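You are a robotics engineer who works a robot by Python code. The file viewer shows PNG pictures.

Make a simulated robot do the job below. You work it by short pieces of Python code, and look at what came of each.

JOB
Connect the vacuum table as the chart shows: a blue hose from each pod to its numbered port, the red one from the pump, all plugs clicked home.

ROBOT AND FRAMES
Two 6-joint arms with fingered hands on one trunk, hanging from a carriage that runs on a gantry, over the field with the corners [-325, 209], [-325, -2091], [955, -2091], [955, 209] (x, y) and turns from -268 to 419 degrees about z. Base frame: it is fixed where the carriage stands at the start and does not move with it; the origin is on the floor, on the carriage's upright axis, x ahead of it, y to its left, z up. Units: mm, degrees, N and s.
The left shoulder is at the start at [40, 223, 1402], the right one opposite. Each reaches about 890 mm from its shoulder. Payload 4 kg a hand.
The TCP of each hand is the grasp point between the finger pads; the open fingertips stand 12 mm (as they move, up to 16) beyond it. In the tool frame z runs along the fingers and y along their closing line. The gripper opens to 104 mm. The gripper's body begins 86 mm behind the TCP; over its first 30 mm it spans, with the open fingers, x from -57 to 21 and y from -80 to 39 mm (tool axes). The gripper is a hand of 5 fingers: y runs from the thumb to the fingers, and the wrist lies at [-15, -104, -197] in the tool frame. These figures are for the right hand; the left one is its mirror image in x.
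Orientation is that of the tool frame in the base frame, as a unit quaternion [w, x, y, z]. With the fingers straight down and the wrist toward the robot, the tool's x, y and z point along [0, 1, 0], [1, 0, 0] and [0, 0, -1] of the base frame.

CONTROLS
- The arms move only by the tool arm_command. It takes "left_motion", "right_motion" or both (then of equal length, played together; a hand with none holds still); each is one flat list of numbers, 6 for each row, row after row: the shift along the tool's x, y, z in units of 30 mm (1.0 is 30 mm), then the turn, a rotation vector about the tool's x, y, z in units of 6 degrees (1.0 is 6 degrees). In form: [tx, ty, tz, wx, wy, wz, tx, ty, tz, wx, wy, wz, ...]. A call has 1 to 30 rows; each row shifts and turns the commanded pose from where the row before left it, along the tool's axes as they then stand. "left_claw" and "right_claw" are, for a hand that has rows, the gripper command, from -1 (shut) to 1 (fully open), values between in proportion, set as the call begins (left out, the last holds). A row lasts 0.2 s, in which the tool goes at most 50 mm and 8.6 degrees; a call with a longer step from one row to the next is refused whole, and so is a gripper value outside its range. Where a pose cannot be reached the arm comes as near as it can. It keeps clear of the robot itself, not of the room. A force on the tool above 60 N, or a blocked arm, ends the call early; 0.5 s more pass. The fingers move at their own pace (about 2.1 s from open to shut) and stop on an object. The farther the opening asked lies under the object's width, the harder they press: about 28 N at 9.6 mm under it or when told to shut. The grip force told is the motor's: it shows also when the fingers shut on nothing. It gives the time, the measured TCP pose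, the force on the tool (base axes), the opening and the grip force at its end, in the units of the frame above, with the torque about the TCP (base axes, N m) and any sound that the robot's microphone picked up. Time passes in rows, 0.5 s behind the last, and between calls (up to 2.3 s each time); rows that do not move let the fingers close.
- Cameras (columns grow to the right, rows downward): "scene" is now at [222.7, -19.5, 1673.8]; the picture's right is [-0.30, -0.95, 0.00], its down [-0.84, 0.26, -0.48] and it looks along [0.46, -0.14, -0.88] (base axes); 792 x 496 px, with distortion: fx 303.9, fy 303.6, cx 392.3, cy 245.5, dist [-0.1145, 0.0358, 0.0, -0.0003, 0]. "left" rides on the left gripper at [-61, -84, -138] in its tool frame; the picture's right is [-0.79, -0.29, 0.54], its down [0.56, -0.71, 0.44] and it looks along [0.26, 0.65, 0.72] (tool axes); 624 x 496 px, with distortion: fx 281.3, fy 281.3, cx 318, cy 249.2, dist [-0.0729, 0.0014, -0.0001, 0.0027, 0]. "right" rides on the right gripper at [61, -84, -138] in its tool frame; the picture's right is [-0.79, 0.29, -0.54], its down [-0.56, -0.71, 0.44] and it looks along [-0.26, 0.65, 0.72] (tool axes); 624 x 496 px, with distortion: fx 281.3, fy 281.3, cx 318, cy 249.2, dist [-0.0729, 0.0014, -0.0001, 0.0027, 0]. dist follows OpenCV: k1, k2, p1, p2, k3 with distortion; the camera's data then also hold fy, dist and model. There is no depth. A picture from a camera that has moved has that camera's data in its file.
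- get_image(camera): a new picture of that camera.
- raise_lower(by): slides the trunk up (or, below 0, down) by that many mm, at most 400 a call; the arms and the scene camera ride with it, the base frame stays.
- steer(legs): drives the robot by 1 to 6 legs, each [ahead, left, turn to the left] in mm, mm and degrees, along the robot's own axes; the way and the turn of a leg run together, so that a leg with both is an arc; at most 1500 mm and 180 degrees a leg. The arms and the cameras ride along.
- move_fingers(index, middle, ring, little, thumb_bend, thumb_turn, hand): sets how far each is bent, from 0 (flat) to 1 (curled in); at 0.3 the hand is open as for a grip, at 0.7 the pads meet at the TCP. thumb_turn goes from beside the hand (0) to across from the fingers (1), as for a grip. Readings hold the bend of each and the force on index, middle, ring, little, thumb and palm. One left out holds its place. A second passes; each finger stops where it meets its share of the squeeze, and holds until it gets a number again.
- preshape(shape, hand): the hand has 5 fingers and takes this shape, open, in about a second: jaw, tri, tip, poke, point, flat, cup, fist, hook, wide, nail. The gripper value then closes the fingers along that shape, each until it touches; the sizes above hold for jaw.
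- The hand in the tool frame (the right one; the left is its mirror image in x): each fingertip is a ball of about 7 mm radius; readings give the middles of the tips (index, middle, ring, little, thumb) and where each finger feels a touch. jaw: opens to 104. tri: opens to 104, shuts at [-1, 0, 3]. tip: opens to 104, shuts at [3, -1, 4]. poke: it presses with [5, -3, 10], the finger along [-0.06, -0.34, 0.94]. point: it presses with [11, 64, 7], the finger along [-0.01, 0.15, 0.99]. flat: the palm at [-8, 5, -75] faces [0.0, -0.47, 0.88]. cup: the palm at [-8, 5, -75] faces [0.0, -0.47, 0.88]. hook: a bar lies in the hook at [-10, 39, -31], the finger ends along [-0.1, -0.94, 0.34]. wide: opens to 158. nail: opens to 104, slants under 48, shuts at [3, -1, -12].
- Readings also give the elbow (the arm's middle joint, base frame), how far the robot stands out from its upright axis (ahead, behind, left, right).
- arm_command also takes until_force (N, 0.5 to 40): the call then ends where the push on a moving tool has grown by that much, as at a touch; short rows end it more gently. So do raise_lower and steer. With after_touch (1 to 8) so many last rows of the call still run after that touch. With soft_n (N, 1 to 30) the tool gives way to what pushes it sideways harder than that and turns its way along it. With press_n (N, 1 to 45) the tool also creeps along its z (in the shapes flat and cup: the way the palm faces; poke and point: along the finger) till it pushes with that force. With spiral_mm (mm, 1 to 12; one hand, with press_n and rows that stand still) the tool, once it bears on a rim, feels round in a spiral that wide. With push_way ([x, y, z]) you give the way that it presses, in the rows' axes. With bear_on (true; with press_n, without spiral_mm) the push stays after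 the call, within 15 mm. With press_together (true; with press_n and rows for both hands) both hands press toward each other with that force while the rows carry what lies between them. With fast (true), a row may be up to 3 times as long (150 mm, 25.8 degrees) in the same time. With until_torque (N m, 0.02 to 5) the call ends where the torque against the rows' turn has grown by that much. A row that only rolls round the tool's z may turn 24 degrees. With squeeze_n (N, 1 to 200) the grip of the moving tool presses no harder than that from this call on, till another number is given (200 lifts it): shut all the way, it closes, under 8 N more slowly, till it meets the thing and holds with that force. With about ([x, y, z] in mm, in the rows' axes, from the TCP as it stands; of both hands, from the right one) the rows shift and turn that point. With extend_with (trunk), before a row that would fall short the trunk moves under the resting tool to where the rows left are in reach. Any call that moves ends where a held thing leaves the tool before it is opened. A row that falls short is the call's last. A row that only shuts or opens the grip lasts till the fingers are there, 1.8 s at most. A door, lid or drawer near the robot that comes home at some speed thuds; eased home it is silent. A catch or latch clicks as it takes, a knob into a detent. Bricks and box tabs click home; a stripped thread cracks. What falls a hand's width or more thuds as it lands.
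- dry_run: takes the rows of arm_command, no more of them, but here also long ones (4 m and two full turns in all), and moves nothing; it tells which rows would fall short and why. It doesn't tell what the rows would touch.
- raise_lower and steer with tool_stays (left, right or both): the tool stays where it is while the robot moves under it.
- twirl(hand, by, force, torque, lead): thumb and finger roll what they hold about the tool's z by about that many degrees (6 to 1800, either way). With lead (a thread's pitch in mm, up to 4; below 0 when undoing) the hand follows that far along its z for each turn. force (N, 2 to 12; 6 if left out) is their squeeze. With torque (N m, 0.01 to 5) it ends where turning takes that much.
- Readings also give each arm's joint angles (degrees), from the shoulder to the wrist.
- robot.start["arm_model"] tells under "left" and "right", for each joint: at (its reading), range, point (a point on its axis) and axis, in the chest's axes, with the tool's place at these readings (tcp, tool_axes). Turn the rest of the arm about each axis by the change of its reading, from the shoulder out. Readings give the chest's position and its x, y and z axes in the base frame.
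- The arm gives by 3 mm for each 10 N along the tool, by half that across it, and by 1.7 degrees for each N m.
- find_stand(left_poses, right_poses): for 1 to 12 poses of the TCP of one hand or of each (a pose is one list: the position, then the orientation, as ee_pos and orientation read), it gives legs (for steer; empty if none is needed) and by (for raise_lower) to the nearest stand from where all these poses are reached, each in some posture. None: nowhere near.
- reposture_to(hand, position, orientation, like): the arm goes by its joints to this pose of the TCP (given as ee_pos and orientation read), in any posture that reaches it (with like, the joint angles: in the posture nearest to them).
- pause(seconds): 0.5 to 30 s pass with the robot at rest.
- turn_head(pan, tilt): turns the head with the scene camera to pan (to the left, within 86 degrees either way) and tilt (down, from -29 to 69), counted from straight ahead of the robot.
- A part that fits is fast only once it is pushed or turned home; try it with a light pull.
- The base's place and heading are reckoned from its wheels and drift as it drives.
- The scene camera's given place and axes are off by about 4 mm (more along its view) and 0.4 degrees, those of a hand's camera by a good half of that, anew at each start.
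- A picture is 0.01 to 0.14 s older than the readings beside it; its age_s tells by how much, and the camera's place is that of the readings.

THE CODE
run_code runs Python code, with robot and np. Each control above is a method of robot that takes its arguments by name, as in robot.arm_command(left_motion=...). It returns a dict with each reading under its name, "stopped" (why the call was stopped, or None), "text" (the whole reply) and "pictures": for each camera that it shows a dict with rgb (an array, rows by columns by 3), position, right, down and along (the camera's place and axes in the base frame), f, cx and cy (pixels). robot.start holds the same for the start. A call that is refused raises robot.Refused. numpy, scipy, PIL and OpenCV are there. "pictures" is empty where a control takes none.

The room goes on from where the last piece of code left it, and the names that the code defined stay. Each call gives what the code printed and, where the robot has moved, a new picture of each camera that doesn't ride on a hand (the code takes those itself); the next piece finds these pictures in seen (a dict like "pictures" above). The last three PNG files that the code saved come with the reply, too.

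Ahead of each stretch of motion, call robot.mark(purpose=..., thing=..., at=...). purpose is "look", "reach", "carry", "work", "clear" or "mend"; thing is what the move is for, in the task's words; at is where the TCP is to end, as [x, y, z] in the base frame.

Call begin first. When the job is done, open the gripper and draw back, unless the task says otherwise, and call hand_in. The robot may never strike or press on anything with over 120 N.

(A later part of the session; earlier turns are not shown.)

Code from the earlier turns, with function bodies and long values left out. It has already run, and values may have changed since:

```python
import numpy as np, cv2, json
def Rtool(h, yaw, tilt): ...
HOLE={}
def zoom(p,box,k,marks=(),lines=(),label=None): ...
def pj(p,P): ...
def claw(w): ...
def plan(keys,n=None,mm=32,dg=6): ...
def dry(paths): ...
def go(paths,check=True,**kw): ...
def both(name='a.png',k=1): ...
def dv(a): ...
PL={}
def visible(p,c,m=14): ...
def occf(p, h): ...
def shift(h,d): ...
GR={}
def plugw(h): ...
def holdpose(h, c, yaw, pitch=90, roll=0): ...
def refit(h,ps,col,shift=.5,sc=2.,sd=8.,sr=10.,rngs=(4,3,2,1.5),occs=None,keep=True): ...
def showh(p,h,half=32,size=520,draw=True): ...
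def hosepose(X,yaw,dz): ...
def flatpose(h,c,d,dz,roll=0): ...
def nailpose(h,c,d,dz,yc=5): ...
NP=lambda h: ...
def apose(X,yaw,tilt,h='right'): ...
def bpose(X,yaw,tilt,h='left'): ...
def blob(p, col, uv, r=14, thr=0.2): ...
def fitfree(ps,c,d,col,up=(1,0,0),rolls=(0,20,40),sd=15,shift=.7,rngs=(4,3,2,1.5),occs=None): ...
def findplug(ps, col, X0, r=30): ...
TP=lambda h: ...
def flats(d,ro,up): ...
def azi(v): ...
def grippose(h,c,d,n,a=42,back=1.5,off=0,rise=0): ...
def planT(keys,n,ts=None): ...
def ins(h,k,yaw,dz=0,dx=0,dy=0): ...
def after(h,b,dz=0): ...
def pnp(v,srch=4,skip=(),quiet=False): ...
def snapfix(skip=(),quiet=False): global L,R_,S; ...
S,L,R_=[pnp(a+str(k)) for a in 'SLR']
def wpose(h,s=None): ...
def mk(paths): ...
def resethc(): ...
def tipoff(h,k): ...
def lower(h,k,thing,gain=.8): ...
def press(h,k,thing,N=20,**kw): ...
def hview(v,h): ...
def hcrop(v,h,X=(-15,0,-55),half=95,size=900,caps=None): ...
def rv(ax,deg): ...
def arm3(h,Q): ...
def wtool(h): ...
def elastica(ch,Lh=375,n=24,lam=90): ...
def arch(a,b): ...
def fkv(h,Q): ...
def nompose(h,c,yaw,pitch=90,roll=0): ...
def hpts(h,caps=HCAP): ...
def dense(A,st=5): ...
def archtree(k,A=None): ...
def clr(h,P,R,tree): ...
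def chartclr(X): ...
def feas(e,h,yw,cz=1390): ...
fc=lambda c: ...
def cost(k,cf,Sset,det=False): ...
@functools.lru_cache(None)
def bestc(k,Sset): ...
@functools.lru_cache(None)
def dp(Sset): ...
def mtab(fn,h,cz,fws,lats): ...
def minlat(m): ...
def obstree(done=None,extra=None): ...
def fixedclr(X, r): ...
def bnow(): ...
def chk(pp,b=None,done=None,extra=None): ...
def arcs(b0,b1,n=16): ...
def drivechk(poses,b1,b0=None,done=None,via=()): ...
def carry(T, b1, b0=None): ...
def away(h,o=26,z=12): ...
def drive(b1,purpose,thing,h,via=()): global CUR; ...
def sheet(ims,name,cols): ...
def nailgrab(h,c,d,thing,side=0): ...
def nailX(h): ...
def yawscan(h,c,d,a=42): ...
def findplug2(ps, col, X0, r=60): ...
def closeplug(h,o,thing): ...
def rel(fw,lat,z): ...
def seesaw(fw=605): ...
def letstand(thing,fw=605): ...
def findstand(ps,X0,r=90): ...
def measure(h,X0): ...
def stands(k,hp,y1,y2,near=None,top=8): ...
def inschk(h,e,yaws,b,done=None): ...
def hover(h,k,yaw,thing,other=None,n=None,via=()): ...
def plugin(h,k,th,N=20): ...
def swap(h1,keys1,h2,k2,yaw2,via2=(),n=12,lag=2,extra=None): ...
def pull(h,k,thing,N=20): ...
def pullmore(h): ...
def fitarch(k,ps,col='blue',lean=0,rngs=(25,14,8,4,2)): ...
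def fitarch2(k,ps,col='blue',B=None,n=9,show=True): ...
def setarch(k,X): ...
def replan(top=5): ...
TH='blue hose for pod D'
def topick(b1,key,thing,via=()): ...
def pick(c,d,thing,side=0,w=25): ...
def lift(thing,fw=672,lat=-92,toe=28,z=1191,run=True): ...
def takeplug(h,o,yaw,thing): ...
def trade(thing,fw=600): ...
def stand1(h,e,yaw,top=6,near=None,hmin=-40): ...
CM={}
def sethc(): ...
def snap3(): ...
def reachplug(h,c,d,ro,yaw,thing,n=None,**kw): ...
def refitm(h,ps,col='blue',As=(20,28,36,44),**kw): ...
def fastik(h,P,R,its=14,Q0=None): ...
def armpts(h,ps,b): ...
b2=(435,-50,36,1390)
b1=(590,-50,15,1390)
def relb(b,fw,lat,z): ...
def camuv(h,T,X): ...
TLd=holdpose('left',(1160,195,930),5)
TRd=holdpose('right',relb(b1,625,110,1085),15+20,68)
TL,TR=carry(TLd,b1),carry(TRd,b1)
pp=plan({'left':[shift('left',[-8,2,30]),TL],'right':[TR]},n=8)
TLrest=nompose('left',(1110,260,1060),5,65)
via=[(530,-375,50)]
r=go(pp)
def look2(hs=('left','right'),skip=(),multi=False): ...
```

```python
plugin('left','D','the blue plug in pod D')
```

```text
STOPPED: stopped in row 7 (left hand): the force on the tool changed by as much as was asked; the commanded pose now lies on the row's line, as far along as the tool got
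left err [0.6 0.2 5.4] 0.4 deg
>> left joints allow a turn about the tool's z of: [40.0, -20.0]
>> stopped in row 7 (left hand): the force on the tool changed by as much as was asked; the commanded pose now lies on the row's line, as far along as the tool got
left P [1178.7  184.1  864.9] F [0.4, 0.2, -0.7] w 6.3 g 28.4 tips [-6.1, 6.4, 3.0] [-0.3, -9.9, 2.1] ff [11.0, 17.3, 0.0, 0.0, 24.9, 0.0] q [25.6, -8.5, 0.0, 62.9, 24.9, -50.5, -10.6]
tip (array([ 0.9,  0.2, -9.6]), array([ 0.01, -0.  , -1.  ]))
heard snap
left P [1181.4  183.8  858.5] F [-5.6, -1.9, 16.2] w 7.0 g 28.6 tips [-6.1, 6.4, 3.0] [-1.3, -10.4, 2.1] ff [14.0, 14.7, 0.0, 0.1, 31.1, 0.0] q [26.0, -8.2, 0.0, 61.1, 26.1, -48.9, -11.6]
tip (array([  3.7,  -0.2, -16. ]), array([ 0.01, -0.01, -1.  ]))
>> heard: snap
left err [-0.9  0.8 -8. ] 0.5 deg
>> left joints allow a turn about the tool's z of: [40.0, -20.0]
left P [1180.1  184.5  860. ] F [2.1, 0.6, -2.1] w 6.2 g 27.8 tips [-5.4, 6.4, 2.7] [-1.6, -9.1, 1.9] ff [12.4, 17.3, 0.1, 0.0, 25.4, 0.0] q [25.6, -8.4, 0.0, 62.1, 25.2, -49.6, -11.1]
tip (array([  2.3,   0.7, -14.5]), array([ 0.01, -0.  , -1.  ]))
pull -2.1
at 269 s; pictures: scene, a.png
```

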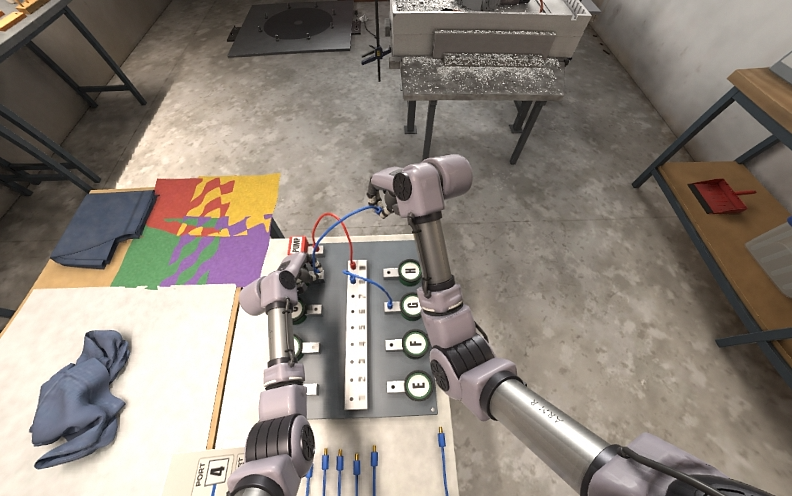

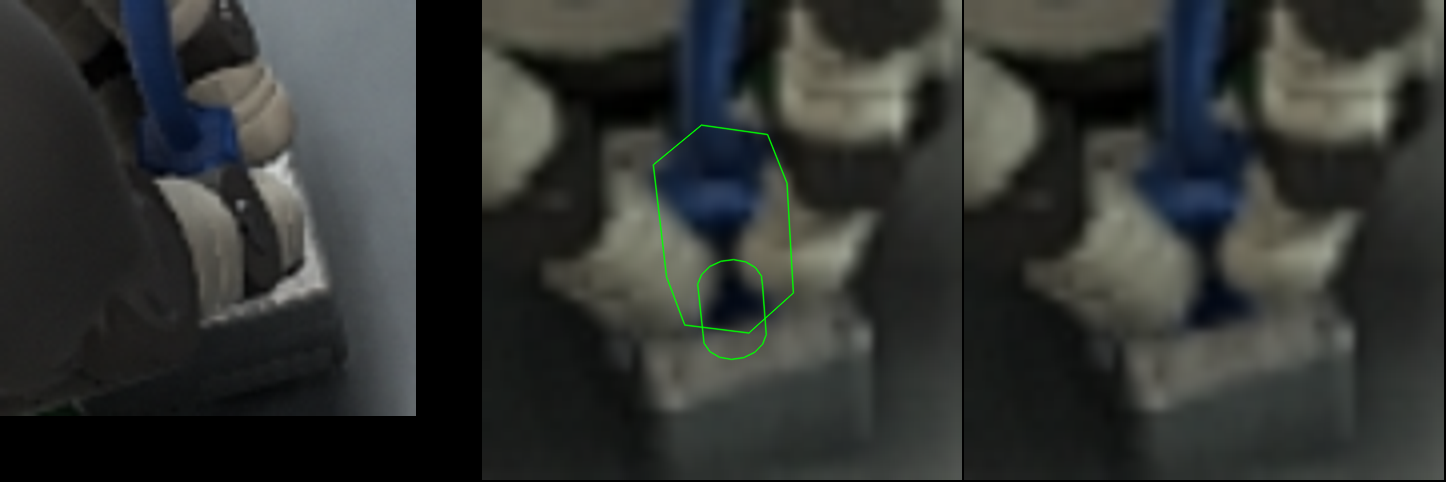

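```python
P,R=wpose('left')
TLrest=nompose('left',(1110,255,1060),0,68);cR=plugw('right')[0];print(camuv('left',TLrest,cR))
a=plan({'left':[away('left',26,20),(P+[-25,60,80],Rtool('left',3,24)),TLrest]},n=9)['left'];pp={'left':[(P,R)]*2+a,'right':[wpose('right')]*11};chk(pp)
b2=(435,-50,36,1390);drivechk({'left':TLrest},b2)
print(camuv('left',carry(TLrest,bnow(),b2),(1040,110,910)),camuv('left',carry(TLrest,bnow(),b2),HOLE['7']+[0,0,30]))
robot.mark(purpose='clear',thing='blue plug in pod D',at=TLrest[0].round(0).tolist())
r=go({'left':pp['left']},left_claw=claw(26))
if r: look2(['right'],multi=True)
```

```text
(533, 58, 'dist', 342)
left marg [5, 5, 7, 8, 10, 11, 11, 11, 11, 10, 10] J4min 62 J6 -91 -49
   hoses [44, 44, 48, 57, 75, 98, 119, 142, 150, 157, 162] 
   fixed [13, 13, 5, 17, 40, 69, 100, 102, 101, 99, 98]
right marg [4, 4, 4, 4, 4, 4, 4, 4, 4, 4, 4] J4min 94 J6 -89 -89
   hoses [104, 104, 104, 104, 104, 104, 104, 104, 104, 104, 104] 
   fixed [216, 216, 216, 216, 216, 216, 216, 216, 216, 216, 216]
   hands [206, 206, 215, 225, 235, 244, 244, 241, 239, 239, 238]
drive x max 596 y max -45
left drive hoses [162, 179, 198, 218, 238, 260, 282, 305, 327, 350, 374, 397, 420, 444] 
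   fixed [98, 93, 88, 74, 65, 59, 54, 50, 46, 43, 40, 38, 37, 36]
(591, 165, 'dist', 510) (576, 156, 'dist', 592)
left err [-1.7 -1.   1.3] 0.1 deg
>> left joints allow a turn about the tool's z of: [80.0, -30.0]
left P [1106.8  254.6 1067.2] F [0.3, 0.3, -0.3] w 26.8 g 0.1 tips [-7.4, 19.7, 3.1] [0.3, -20.6, 2.7] ff [0.0, 0.0, 0.0, 0.0, 0.1, 0.0] q [24.2, -3.2, 0.0, 105.6, 19.4, -91.7, -4.4]
S95 n [-0.12  0.06  0.32  0.01 -0.01 -0.03] {'1': 0.1, '2': 0.0, '3': 0.1, '4': 0.1, '5': 0.1, '6': 0.1, '7': 0.0, 'C': 0.3, 'E': 0.0, 'F': 0.0, 'H': 0.1}
L95 n [-0.44  0.24  0.04 -0.1  -0.09 -0.01] {'4': 0.1, '5': 0.0, '6': 0.1, '7': 0.2, 'C': 0.1, 'H': 0.1}
R95 n [-0.58  0.01  0.2   0.06 -0.13 -0.11] {'C': 0.1, 'H': 0.1}
20 0 [-3.2 -1.7  7.2] [-0.6  -0.13  0.79] -6 39.1
20 30 [-3.7 -1.5  7.5] [-0.6  -0.12  0.79] 47 42.4
28 0 [-3.2 -1.7  7.3] [-0.6  -0.13  0.79] -6 39.2
28 30 [-3.3 -1.7  7.3] [-0.6  -0.13  0.79] 53 39.8
36 0 [-3.4 -1.7  7.3] [-0.61 -0.13  0.79] -7 39.3
36 30 [-3.6 -1.6  7.3] [-0.6  -0.12  0.79] 47 40.5
44 0 [-3.3 -1.7  7.3] [-0.6  -0.13  0.79] -6 39.1
44 30 [-3.7 -1.6  7.4] [-0.6  -0.12  0.79] 47 40.5
right in hand [-3.7 -1.5  7.5] [-0.6  -0.12  0.79] [-0.63  0.67 -0.38]
at 273 s; pictures: scene, a.png, b.png
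```

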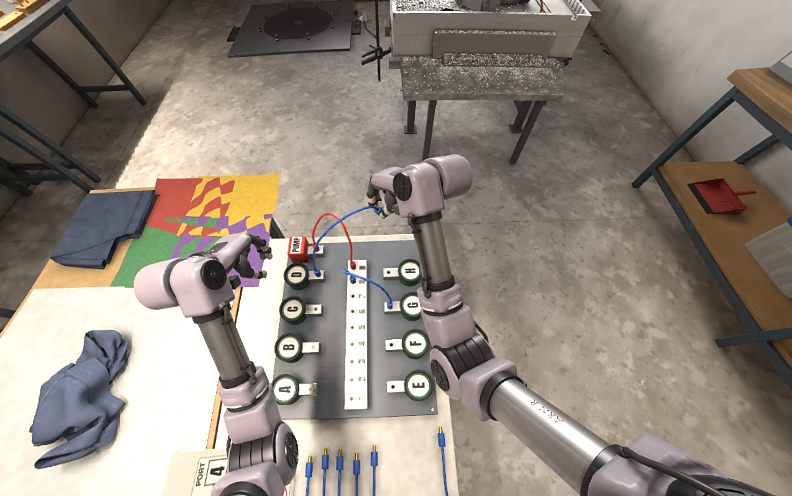

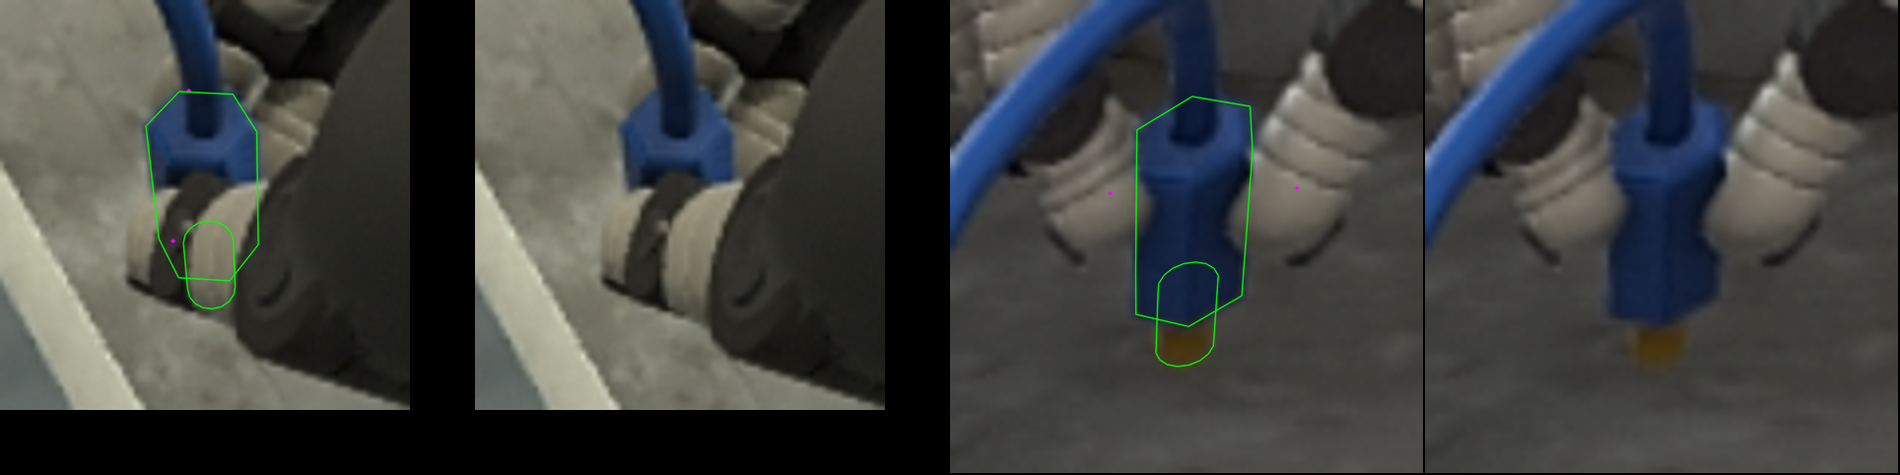

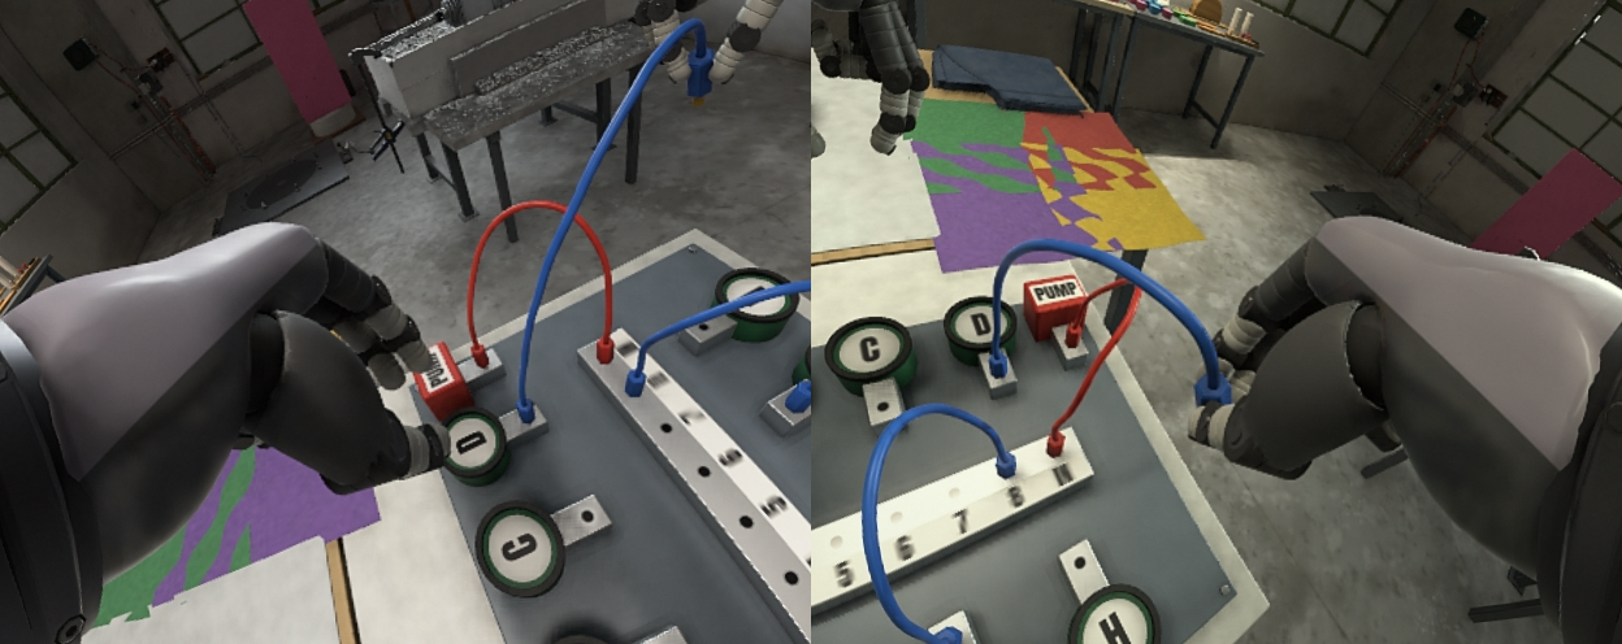

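```python
for b2 in((440,-60,37,1390),(455,-100,42,1390),(475,-130,47,1390)):
    print(b2);inschk('right','7',range(-65,-39,5),b2);drivechk({'left':wpose('left'),'right':wpose('right')},b2)
```

```text
(440, -60, 37, 1390)
right 7 [(-65, 'm2', 'J4 34', 'h19', 'f82'), (-60, 'm2', 'J4 40', 'h18', 'f76'), (-55, 'm2', 'J4 44', 'h17', 'f71'), (-50, 'm2', 'J4 48', 'h15', 'f66'), (-45, 'm3', 'J4 52', 'h11', 'f61'), (-40, 'm4', 'J4 54', 'h5', 'f58')]
drive x max 596 y max -50
left drive hoses [162, 178, 197, 217, 237, 259, 281, 304, 326, 349, 373, 396, 419, 443] 
   fixed [99, 95, 89, 76, 67, 62, 57, 53, 50, 47, 45, 43, 42, 41]
right drive hoses [104, 92, 86, 83, 79, 73, 72, 78, 89, 104, 122, 137, 151, 167] 
   fixed [216, 215, 215, 215, 215, 215, 216, 216, 218, 220, 223, 227, 227, 226]
(455, -100, 42, 1390)
right 7 [(-65, 'm3', 'J4 34', 'h19', 'f82'), (-60, 'm2', 'J4 40', 'h18', 'f76'), (-55, 'm2', 'J4 45', 'h17', 'f71'), (-50, 'm2', 'J4 49', 'h15', 'f66'), (-45, 'm3', 'J4 52', 'h11', 'f61'), (-40, 'm4', 'J4 55', 'h5', 'f58')]
drive x max 596 y max -56
left drive hoses [162, 179, 199, 219, 241, 264, 287, 310, 334, 358, 382, 407, 431, 455] 
   fixed [99, 97, 90, 79, 72, 68, 65, 63, 62, 61, 61, 54, 39, 30]
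right drive hoses [104, 91, 85, 82, 79, 73, 74, 82, 95, 112, 131, 145, 161, 178] 
   fixed [216, 215, 215, 215, 215, 215, 215, 216, 217, 218, 221, 223, 227, 226]
(475, -130, 47, 1390)
right 7 [(-65, 'm3', 'J4 37', 'h19', 'f82'), (-60, 'm2', 'J4 43', 'h18', 'f76'), (-55, 'm2', 'J4 48', 'h17', 'f71'), (-50, 'm3', 'J4 52', 'h15', 'f66'), (-45, 'm3', 'J4 55', 'h11', 'f61'), (-40, 'm4', 'J4 58', 'h5', 'f58')]
drive x max 596 y max -56
left drive hoses [162, 180, 201, 223, 247, 271, 295, 320, 345, 370, 395, 421, 446, 471] 
   fixed [99, 99, 91, 80, 75, 73, 71, 71, 71, 72, 57, 39, 24, 22]
right drive hoses [104, 90, 83, 80, 80, 76, 79, 89, 104, 123, 143, 158, 176, 195] 
   fixed [216, 215, 215, 215, 215, 215, 215, 215, 216, 217, 219, 221, 223, 226]
at 273 s; pictures: none, as the robot has not moved
```

```python
b2=(437,-55,38,1390);GR['right']['u']=np.array([0,1.,0])
drive(b2,'carry','blue plug to port 7','right');resethc();snapfix();sethc()
inschk('right','7',range(-65,-39,5),bnow());print(plugw('right')[0],azi(wpose('right')[1][:,1]))
via=[holdpose('right',(1025,150,1030),20,80),holdpose('right',(1040,112,950),-25,88),holdpose('right',(1068,96,900),-52,90)]
pp=plan({'right':via+[ins('right','7',-55,dz=26)]});pp['left']=[wpose('left')]*len(pp['right']);chk(pp);print(dry({'right':pp['right']}))
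print([int(np.linalg.norm(p[0]-HOLE['D']-[0,0,28])) for p in pp['right']]);both('b.png',1.3)
```

```text
[ 435.2  -53.1   37.4 1390.9]
S96 n [-0.47  0.01  0.11  0.04  0.02  0.11] {'1': 0.4, '2': 0.7, '3': 4.0, 'B': 0.4, 'C': 0.3, 'F': 0.2, 'H': 1.3}
L96 n [ 0.23 -0.09  0.38 -0.03 -0.15 -0.09] {'5': 0.1, '6': 0.1, '7': 0.1, 'A': 0.0, 'B': 0.1, 'C': 0.1}
R96 n [ 0.98 -0.67 -0.25  0.02  0.19  0.01] {'A': 0.1, 'B': 0.0, 'C': 0.1}
right 7 [(-65, 'm3', 'J4 35', 'h19', 'f82'), (-60, 'm3', 'J4 41', 'h18', 'f76'), (-55, 'm3', 'J4 45', 'h17', 'f71'), (-50, 'm3', 'J4 49', 'h15', 'f66'), (-45, 'm4', 'J4 52', 'h11', 'f61'), (-40, 'm5', 'J4 55', 'h5', 'f58')]
[ 998.21  234.8  1083.74] 59.80048147180629
right marg [5, 5, 6, 6, 6, 7, 7, 6, 4, 2, 0, -2, -3, -3, -3, -3, -3, -2, 0, 2, 3] J4min 54 J6 -88 -48
   hoses [165, 152, 137, 119, 100, 80, 61, 46, 37, 33, 32, 29, 30, 33, 34, 36, 37, 38, 33, 25, 19] 
   fixed [223, 219, 215, 210, 204, 197, 190, 183, 176, 168, 159, 151, 143, 135, 128, 121, 115, 109, 99, 89, 83]
left marg [10, 10, 10, 10, 10, 10, 10, 10, 10, 10, 10, 10, 10, 10, 10, 10, 10, 10, 10, 10, 10] J4min 105 J6 -91 -91
   hoses [454, 454, 454, 454, 454, 454, 454, 454, 454, 454, 454, 454, 454, 454, 454, 454, 454, 454, 454, 454, 454] 
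   fixed [38, 38, 38, 38, 38, 38, 38, 38, 38, 38, 38, 38, 38, 38, 38, 38, 38, 38, 38, 38, 38]
   hands [242, 248, 256, 264, 272, 279, 284, 281, 270, 257, 244, 234, 227, 223, 221, 221, 223, 226, 236, 248, 257]
(False, ["right hand would fall short: row 12, 13, 14, 15, 16, 17, 18 (row 12: the arm would meet the robot's body; short by 12.0 mm and 6.0 degrees; another posture of the arm reaches the last pose; with extend_with the robot looks for a place from which the rows are in reach)"])
[288, 281, 274, 265, 256, 247, 239, 230, 221, 212, 203, 195, 188, 180, 173, 165, 158, 151, 143, 134, 128]
at 275 s; pictures: scene, b.png
```

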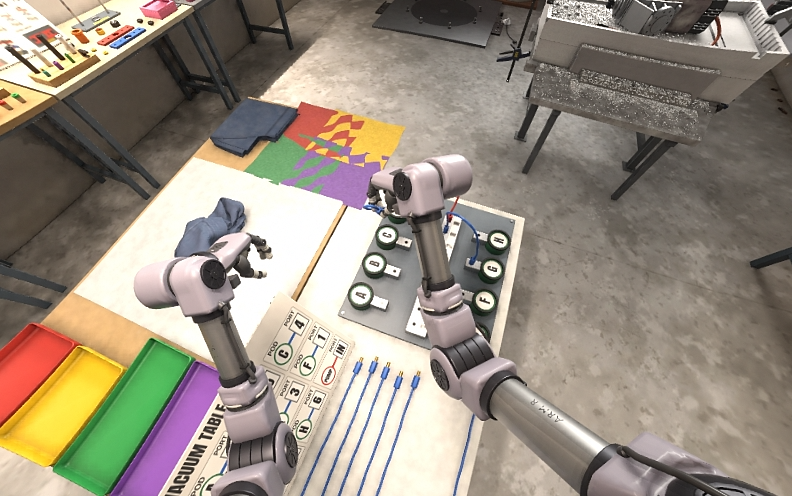

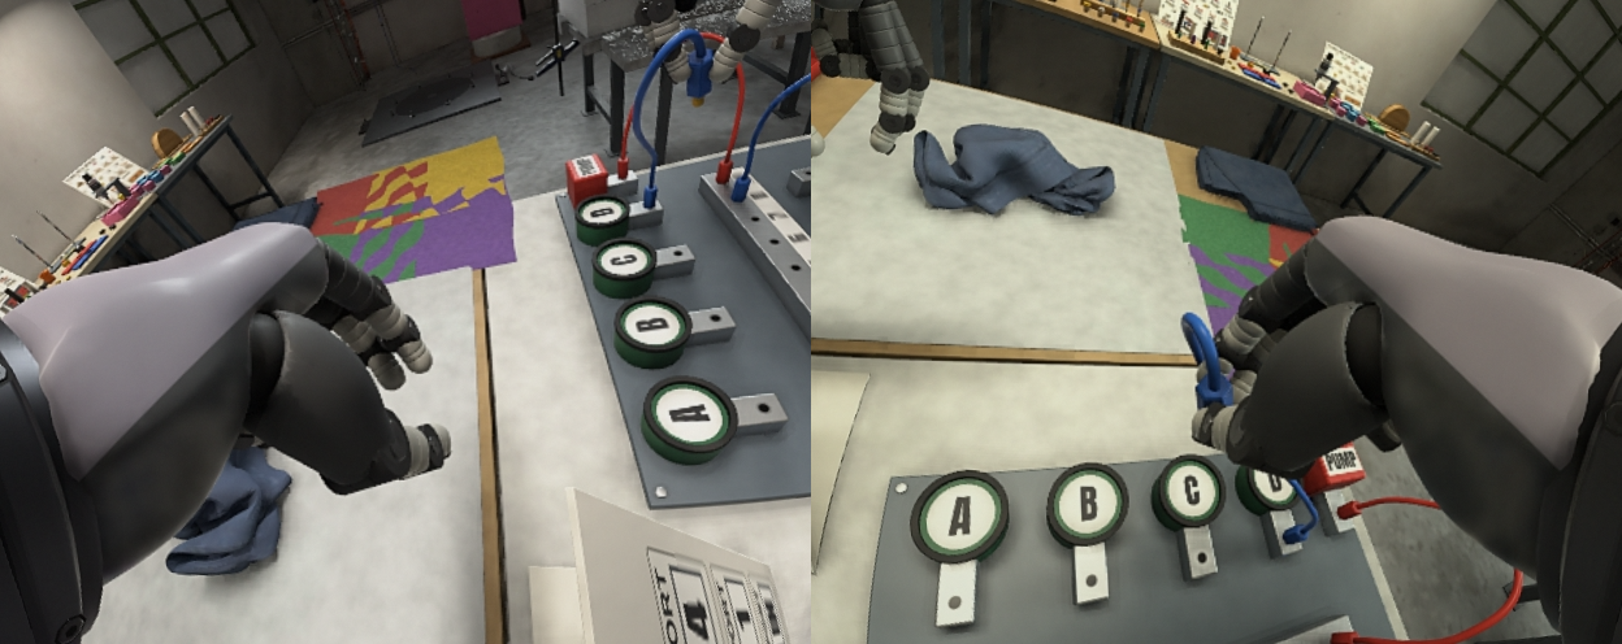

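```python
via=[holdpose('right',(1010,130,1025),20,82),holdpose('right',(1022,72,950),-25,90),holdpose('right',(1070,76,898),-52,90)]
pp=plan({'right':via+[ins('right','7',-55,dz=26)]});chk(pp)
robot.mark(purpose='carry',thing='blue plug to port 7',at=pp['right'][-1][0].round(0).tolist())
r=go(pp)
if r: look2(['right'],skip=('7',));print(tipoff('right','7'))
```

```text
right marg [5, 5, 5, 6, 6, 7, 8, 8, 7, 5, 3, 2, 0, -1, -2, -2, -1, -1, 0, 2, 3] J4min 54 J6 -89 -47
   hoses [164, 151, 135, 115, 95, 75, 58, 45, 40, 37, 31, 30, 31, 34, 34, 32, 29, 25, 22, 20, 19] 
   fixed [223, 218, 213, 208, 202, 197, 191, 186, 185, 181, 164, 146, 129, 116, 106, 98, 95, 93, 87, 84, 83]
NOT RUN ["right hand would fall short: row 14, 15, 16, 17, 18 (row 14: the arm would meet the robot's body; short by 5.0 mm and 3.0 degrees; another posture of the arm reaches the last pose; with extend_with the robot looks for a place from which the rows are in reach)"]
at 275 s; pictures: scene
```

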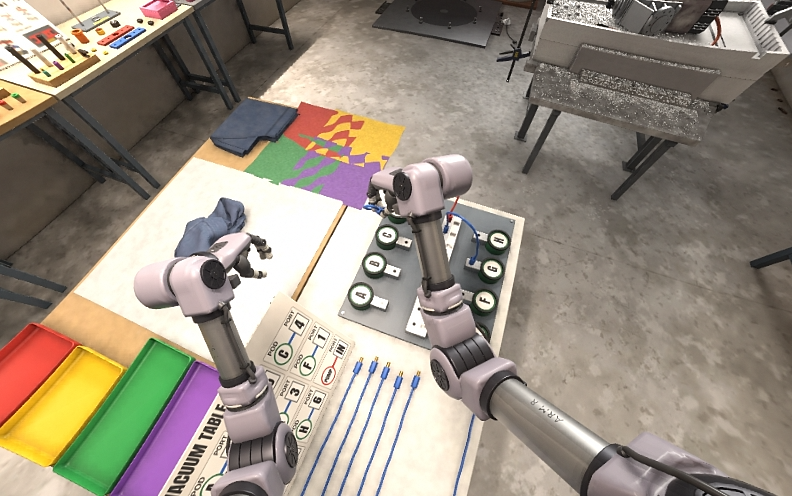

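```python
via=[holdpose('right',(1010,130,1025),20,82,-3),holdpose('right',(1022,80,950),-25,90,-12),holdpose('right',(1070,80,898),-52,90,-9)]
pp=plan({'right':via+[ins('right','7',-55,dz=26)]});chk(pp)
robot.mark(purpose='carry',thing='blue plug to port 7',at=pp['right'][-1][0].round(0).tolist())
r=go(pp)
if r: look2(['right'],skip=('7',));print(tipoff('right','7'))
```

```text
right marg [5, 5, 6, 6, 7, 8, 9, 9, 8, 7, 6, 4, 3, 1, 0, -1, 0, 0, 1, 2, 3] J4min 54 J6 -89 -57
   hoses [164, 150, 133, 114, 93, 73, 56, 44, 37, 34, 28, 25, 26, 26, 26, 23, 20, 17, 17, 18, 19] 
   fixed [223, 218, 213, 208, 202, 196, 191, 187, 184, 180, 163, 147, 131, 117, 108, 101, 96, 93, 87, 84, 83]
right err [-1.9  0.4  0.2] 0.2 deg
>> right joints allow a turn about the tool's z of: [70.0, -80.0]
right P [1107.3   83.1  889.1] F [0.2, 0.2, 0.4] w 6.3 g 28.1 tips [6.1, 9.9, 4.0] [-0.4, -14.1, 3.0] ff [13.0, 14.4, 0.0, 0.1, 26.1, 0.1] q [20.2, -8.3, 0.0, 54.3, -67.1, -58.0, 134.0]
S97 n [ 0.12  0.15  0.25 -0.01 -0.03 -0.15] {'1': 0.1, 'B': 0.2, 'C': 0.2, 'E': 0.1, 'F': 0.1, 'H': 1.2}
L97 n [ 0.13  0.23 -0.1  -0.08 -0.1  -0.09] {'5': 0.2, '6': 0.0, 'A': 0.1, 'B': 0.1, 'C': 0.1}
R97 n [-1.   -0.06 -0.53 -0.03 -0.09  0.  ] {'5': 0.1, '6': 0.1}
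c [1111.11   85.6   881.42] d [ 0.02  0.02 -1.  ] roll -3 n [10, 20] sd [1.3 0.8 1.2 0.8 1.6 5.6] rms 0.46 [ 0. -0. -0.  0.]
right in hand [-3.3 -1.2  7.6] [-0.58 -0.12  0.8 ] [-0.03  0.99  0.13]
(array([ 1.6,  2. , 13.2]), array([ 0.02,  0.02, -1.  ]))
at 280 s; pictures: scene, a.png, b.png
```

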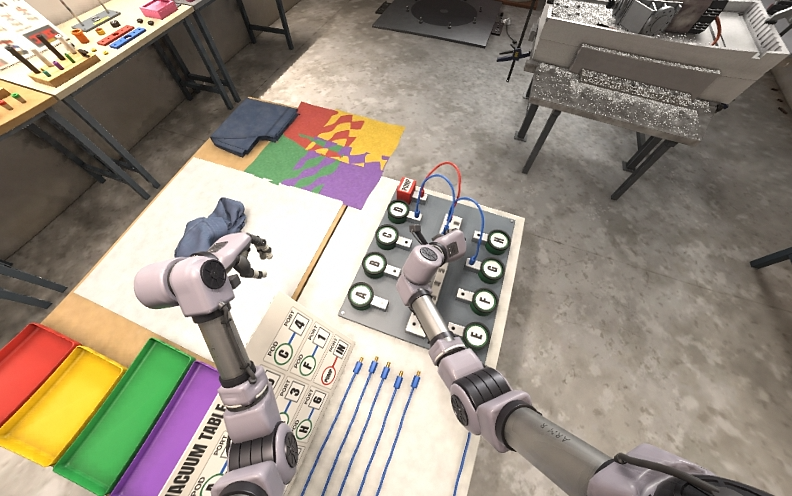

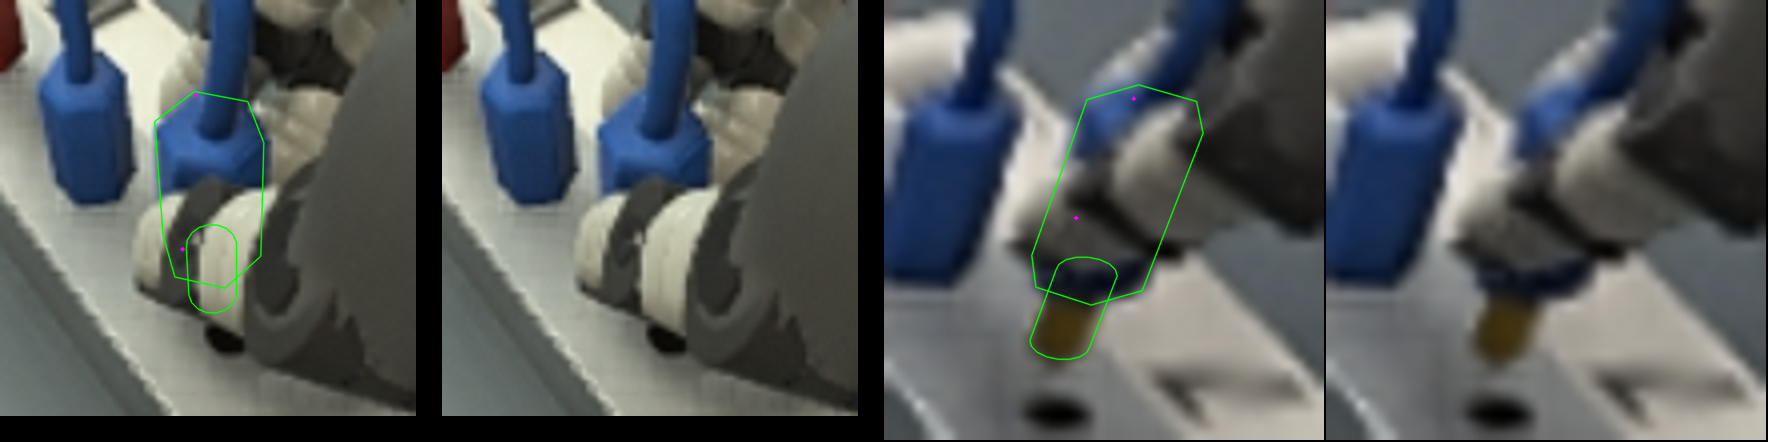

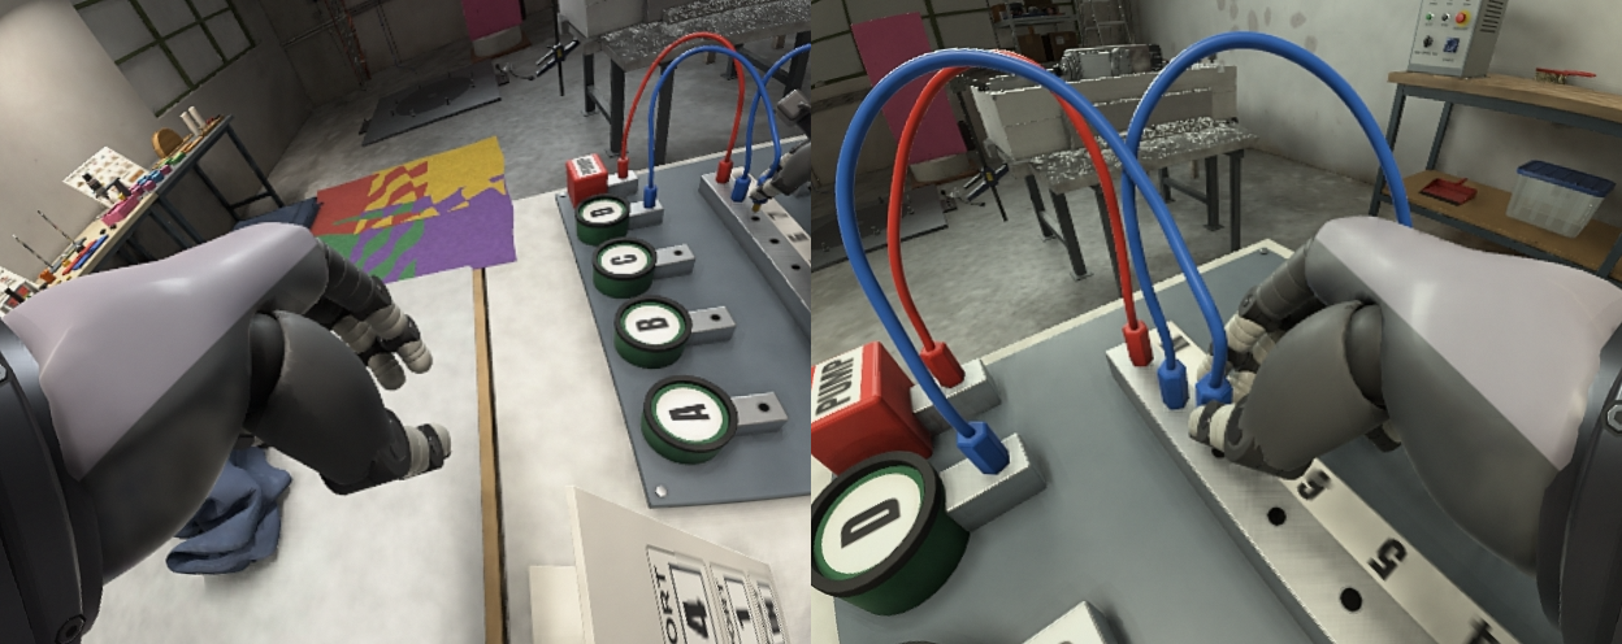

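```python
plugin('right','7','the blue plug in port 7');both('b.png',1.3)
```

```text
STOPPED: stopped in row 7 (right hand): the force on the tool changed by as much as was asked; the commanded pose now lies on the row's line, as far along as the tool got
right err [2.6 0.2 5.8] 0.2 deg
>> right joints allow a turn about the tool's z of: [60.0, -80.0]
>> stopped in row 7 (right hand): the force on the tool changed by as much as was asked; the commanded pose now lies on the row's line, as far along as the tool got
right P [1111.3   83.   867.2] F [0.4, 0.2, 0.0] w 6.3 g 27.9 tips [6.1, 9.9, 4.0] [-0.2, -13.1, 3.5] ff [12.8, 14.7, 0.0, 0.0, 25.6, 0.1] q [21.5, -7.6, 0.0, 48.4, -68.3, -56.8, 137.4]
tip (array([ 2.6,  0.1, -9.2]), array([ 0.,  0., -1.]))
heard snap
right P [1111.8   82.   861.7] F [-3.2, -2.1, 14.8] w 6.4 g 27.7 tips [6.1, 9.9, 4.0] [-0.2, -13.1, 3.5] ff [12.9, 16.7, 0.1, 0.0, 29.6, 0.0] q [22.0, -7.4, 0.0, 46.2, -69.5, -56.0, 139.6]
tip (array([  3.2,  -0.9, -14.7]), array([ 0.01,  0.  , -1.  ]))
>> heard: snap
right err [-1.5  1.6 -9.2] 0.3 deg
>> right joints allow a turn about the tool's z of: [60.0, -80.0]
right P [1110.    83.4  862. ] F [1.4, 2.6, -1.5] w 6.2 g 28.0 tips [6.1, 9.9, 4.0] [-0.2, -13.1, 3.5] ff [12.8, 14.2, 0.0, 0.0, 25.7, 0.0] q [21.7, -7.4, 0.0, 47.2, -68.7, -56.3, 138.4]
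right err [-0.5 -0.1 -1.2] 0.2 deg
>> right joints allow a turn about the tool's z of: [60.0, -80.0]
right P [1109.5   83.3  862.3] F [1.0, 1.0, -4.1] w 5.8 g 27.8 tips [6.1, 9.9, 4.0] [-0.2, -13.1, 3.5] ff [12.5, 14.1, 0.0, 0.0, 24.7, 0.0] q [21.7, -7.5, 0.0, 47.3, -68.7, -56.4, 138.4]
tip (array([  0.7,   0.3, -14.1]), array([ 0., -0., -1.]))
pull -4.1
at 285 s; pictures: scene, a.png, b.png
```

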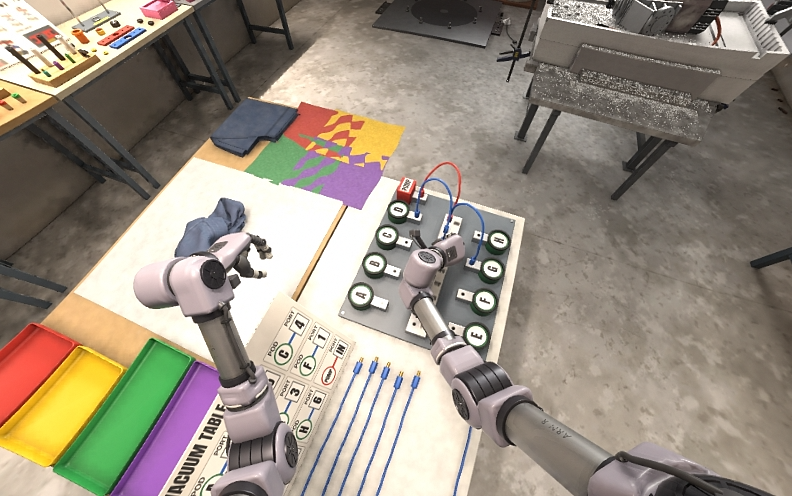

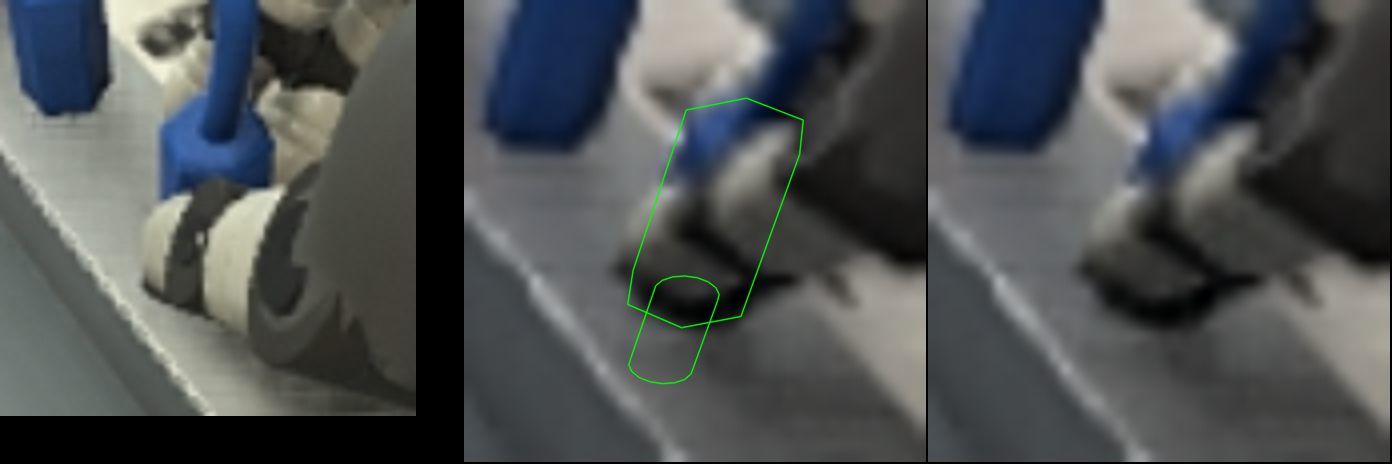

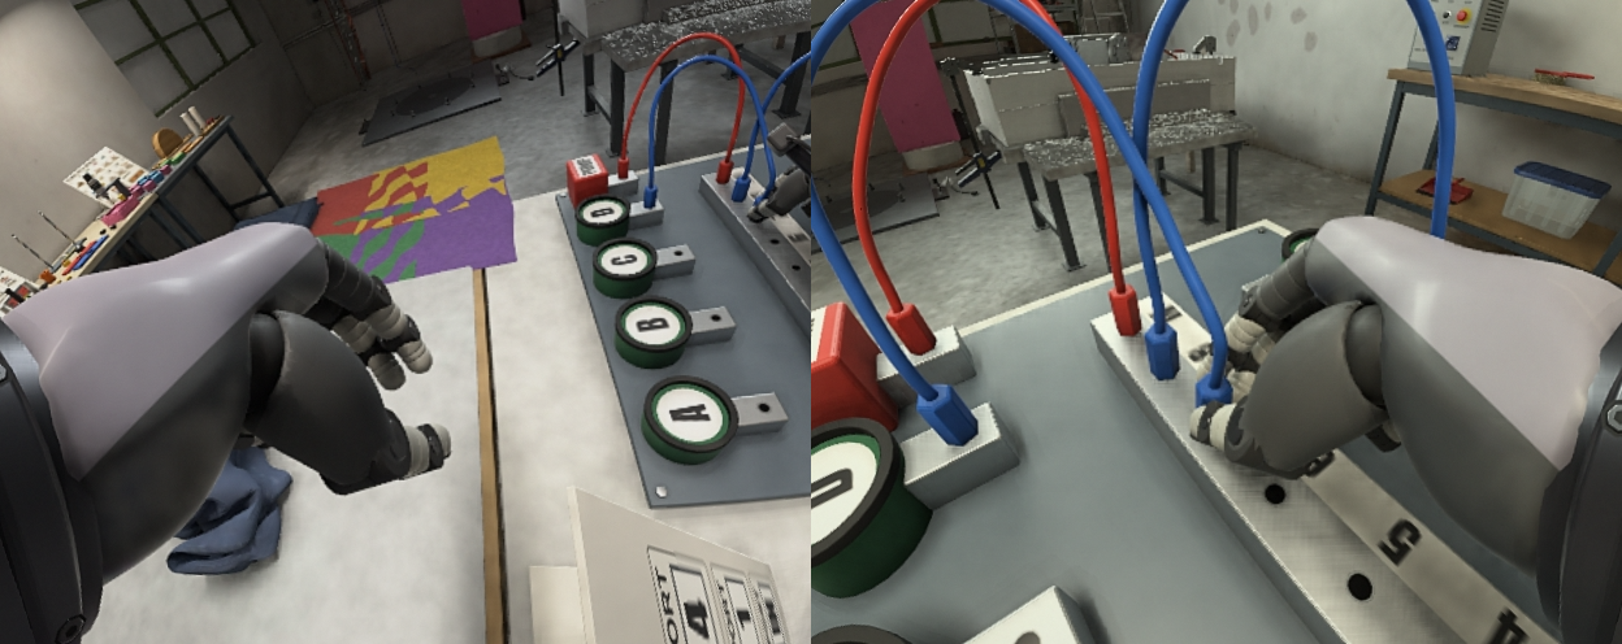

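```python
XD=fitarch2('D',[L,R_,S]);XG=fitarch2('G',[L,R_,S])
sheet([zoom(L,(424,0,624,200),4,lines=[pj(L,XG),pj(L,XD)]),zoom(R_,(0,0,560,400),2,lines=[pj(R_,XG),pj(R_,XD)]),zoom(S,(390,150,510,290),6,lines=[pj(S,XG),pj(S,XD)])],'b.png',3)
setarch('D',XD);setarch('G',XG)
b1=(540,-665,90,1390);c,d=PL['c3N'][:2]
TRr=bpose((665,-150,915),95,38,'right')
kR=[away('right'),nompose('right',(1060,52,895),-48,90,-6),nompose('right',(985,70,912),-5,90,-4),carry(TRr,b1)]
a=plan({'right':kR});pp={'right':[wpose('right')]*2+a['right']};chk(pp);print(dry(pp))
drivechk({'left':wpose('left'),'right':pp['right'][-1]},b1)
drivechk({'left':wpose('left'),'right':pp['right'][-1]},b1,via=[(470,-330,50)])
chk({'left':[nailpose('left',c,d,z) for z in(130,60,0)]},b1)
```

```text
D lean 20 toward -34 score 5.0
[59, 33, 16]
[[1180.0, 188.0, 869.0], [1185.0, 190.0, 915.0], [1201.0, 187.0, 958.0], [1212.0, 168.0, 996.0], [1205.0, 127.0, 1011.0], [1179.0, 97.0, 990.0], [1149.0, 87.0, 955.0], [1122.0, 83.0, 916.0], [1110.0, 84.0, 869.0]] 373.8458532372044
G lean -20 toward 142 score 4.0
[24, 37, 45]
[[1075.0, -20.0, 869.0], [1081.0, -21.0, 915.0], [1090.0, -17.0, 961.0], [1107.0, -6.0, 1001.0], [1132.0, 26.0, 1021.0], [1150.0, 63.0, 1004.0], [1155.0, 82.0, 963.0], [1154.0, 85.0, 916.0], [1155.0, 84.0, 869.0]] 371.79612837555345
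right marg [5, 5, 4, 2, 2, 2, 2, 2, 3, 4, 5, 7, 9, 10, 11, 11, 11, 10, 10, 10] J4min 46 J6 -67 -47
   hoses [-8, -8, -1, 11, 19, 18, 26, 34, 43, 53, 62, 67, 70, 74, 81, 92, 105, 113, 115, 117] 
   fixed [70, 70, 67, 66, 67, 69, 68, 68, 70, 72, 76, 79, 85, 95, 107, 102, 93, 86, 79, 74]
(True, ['every row is in reach'])
drive x max 540 y max -52
left drive hoses [461, 489, 516, 535, 555, 576, 596, 611, 626, 641, 657, 672, 689, 705] 
   fixed [37, 23, -3, 0, 25, 45, 79, 118, 158, 201, 244, 287, 332, 377]
right drive hoses [117, 139, 157, 171, 185, 200, 216, 232, 248, 264, 280, 295, 309, 322] 
   fixed [74, 81, 89, 105, 119, 107, 98, 92, 89, 88, 91, 97, 106, 118]
drive x max 540 y max -52
left drive hoses [461, 459, 458, 458, 457, 456, 452, 448, 445, 442, 439, 437, 435, 433, 433, 456, 477, 498, 520, 541, 562, 583, 604, 624, 645, 665, 685, 705] 
   fixed [37, 38, 22, 7, 1, 8, 13, 24, 30, 38, 49, 63, 78, 93, 93, 106, 122, 139, 158, 178, 199, 223, 247, 272, 297, 323, 349, 377]
right drive hoses [117, 117, 118, 113, 108, 103, 98, 94, 90, 88, 86, 86, 87, 90, 90, 108, 126, 145, 163, 182, 201, 220, 238, 256, 275, 293, 311, 322] 
   fixed [74, 84, 95, 104, 114, 113, 104, 96, 88, 82, 75, 69, 65, 61, 61, 58, 56, 55, 56, 60, 63, 63, 65, 71, 80, 92, 105, 118]
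left marg [-1, 1, 3] J4min 74 J6 -69 -45
   hoses [701, 688, 679] 
   fixed [354, 330, 320]
at 285 s; pictures: scene, b.png
```

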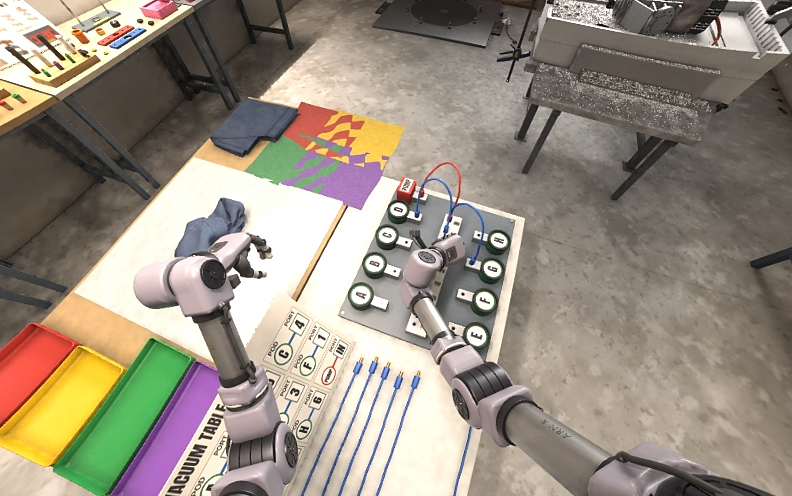

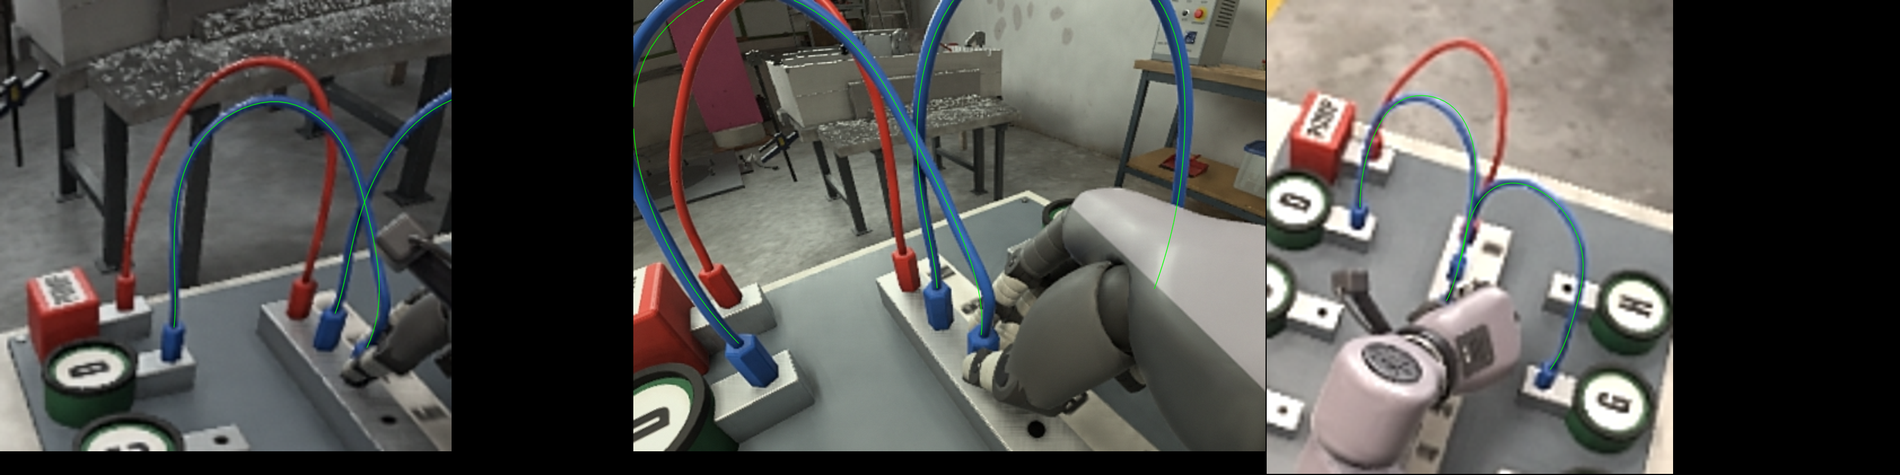

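```python
TH='blue hose for pod H';b1=(560,-685,90,1390)
TRr=bpose((685,-170,915),95,38,'right');kR[-1]=carry(TRr,b1)
TLp=carry(nailpose('left',c+[20,35,0],d,350),b1)
a=plan({'right':kR,'left':[TLp]});pp={h:[wpose(h)]*2+a[h] for h in a};chk(pp)
drivechk({h:pp[h][-1] for h in pp},b1)
chk({'left':[nailpose('left',c+np.array([20,35,0])*z/350,d,z) for z in(350,250,130,60,0)]},b1);print(dry(pp))
```

```text
right marg [5, 5, 4, 2, 2, 2, 2, 2, 3, 4, 5, 7, 9, 10, 11, 11, 11, 10, 10, 10] J4min 46 J6 -67 -47
   hoses [-8, -8, -1, 11, 19, 18, 26, 34, 43, 53, 62, 67, 70, 74, 81, 92, 105, 113, 115, 117] 
   fixed [70, 70, 67, 66, 67, 69, 68, 68, 70, 72, 76, 79, 85, 95, 107, 102, 93, 86, 79, 74]
left marg [10, 10, 10, 9, 9, 9, 8, 8, 7, 7, 6, 6, 5, 5, 5, 5, 4, 4, 4, 4] J4min 104 J6 -101 -91
   hoses [461, 461, 462, 465, 468, 471, 475, 479, 484, 488, 493, 498, 503, 508, 512, 517, 520, 523, 526, 528] 
   fixed [37, 37, 39, 42, 45, 48, 52, 57, 61, 67, 72, 77, 82, 86, 89, 92, 95, 97, 98, 100]
   hands [262, 262, 258, 252, 250, 249, 248, 248, 248, 250, 255, 262, 269, 273, 273, 270, 266, 261, 257, 254]
drive x max 560 y max -52
right drive hoses [117, 138, 153, 166, 179, 193, 207, 222, 237, 253, 268, 284, 300, 316] 
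   fixed [74, 83, 92, 109, 113, 100, 90, 83, 78, 77, 79, 86, 97, 111]
left drive hoses [528, 543, 557, 571, 585, 600, 614, 630, 645, 660, 676, 691, 707, 722] 
   fixed [100, 97, 81, 74, 75, 91, 121, 155, 196, 239, 285, 332, 380, 429]
left marg [4, 2, 2, 4, 5] J4min 69 J6 -101 -45
   hoses [722, 710, 690, 683, 679] 
   fixed [429, 389, 342, 324, 320]
(True, ['every row is in reach'])
at 285 s; pictures: scene
```

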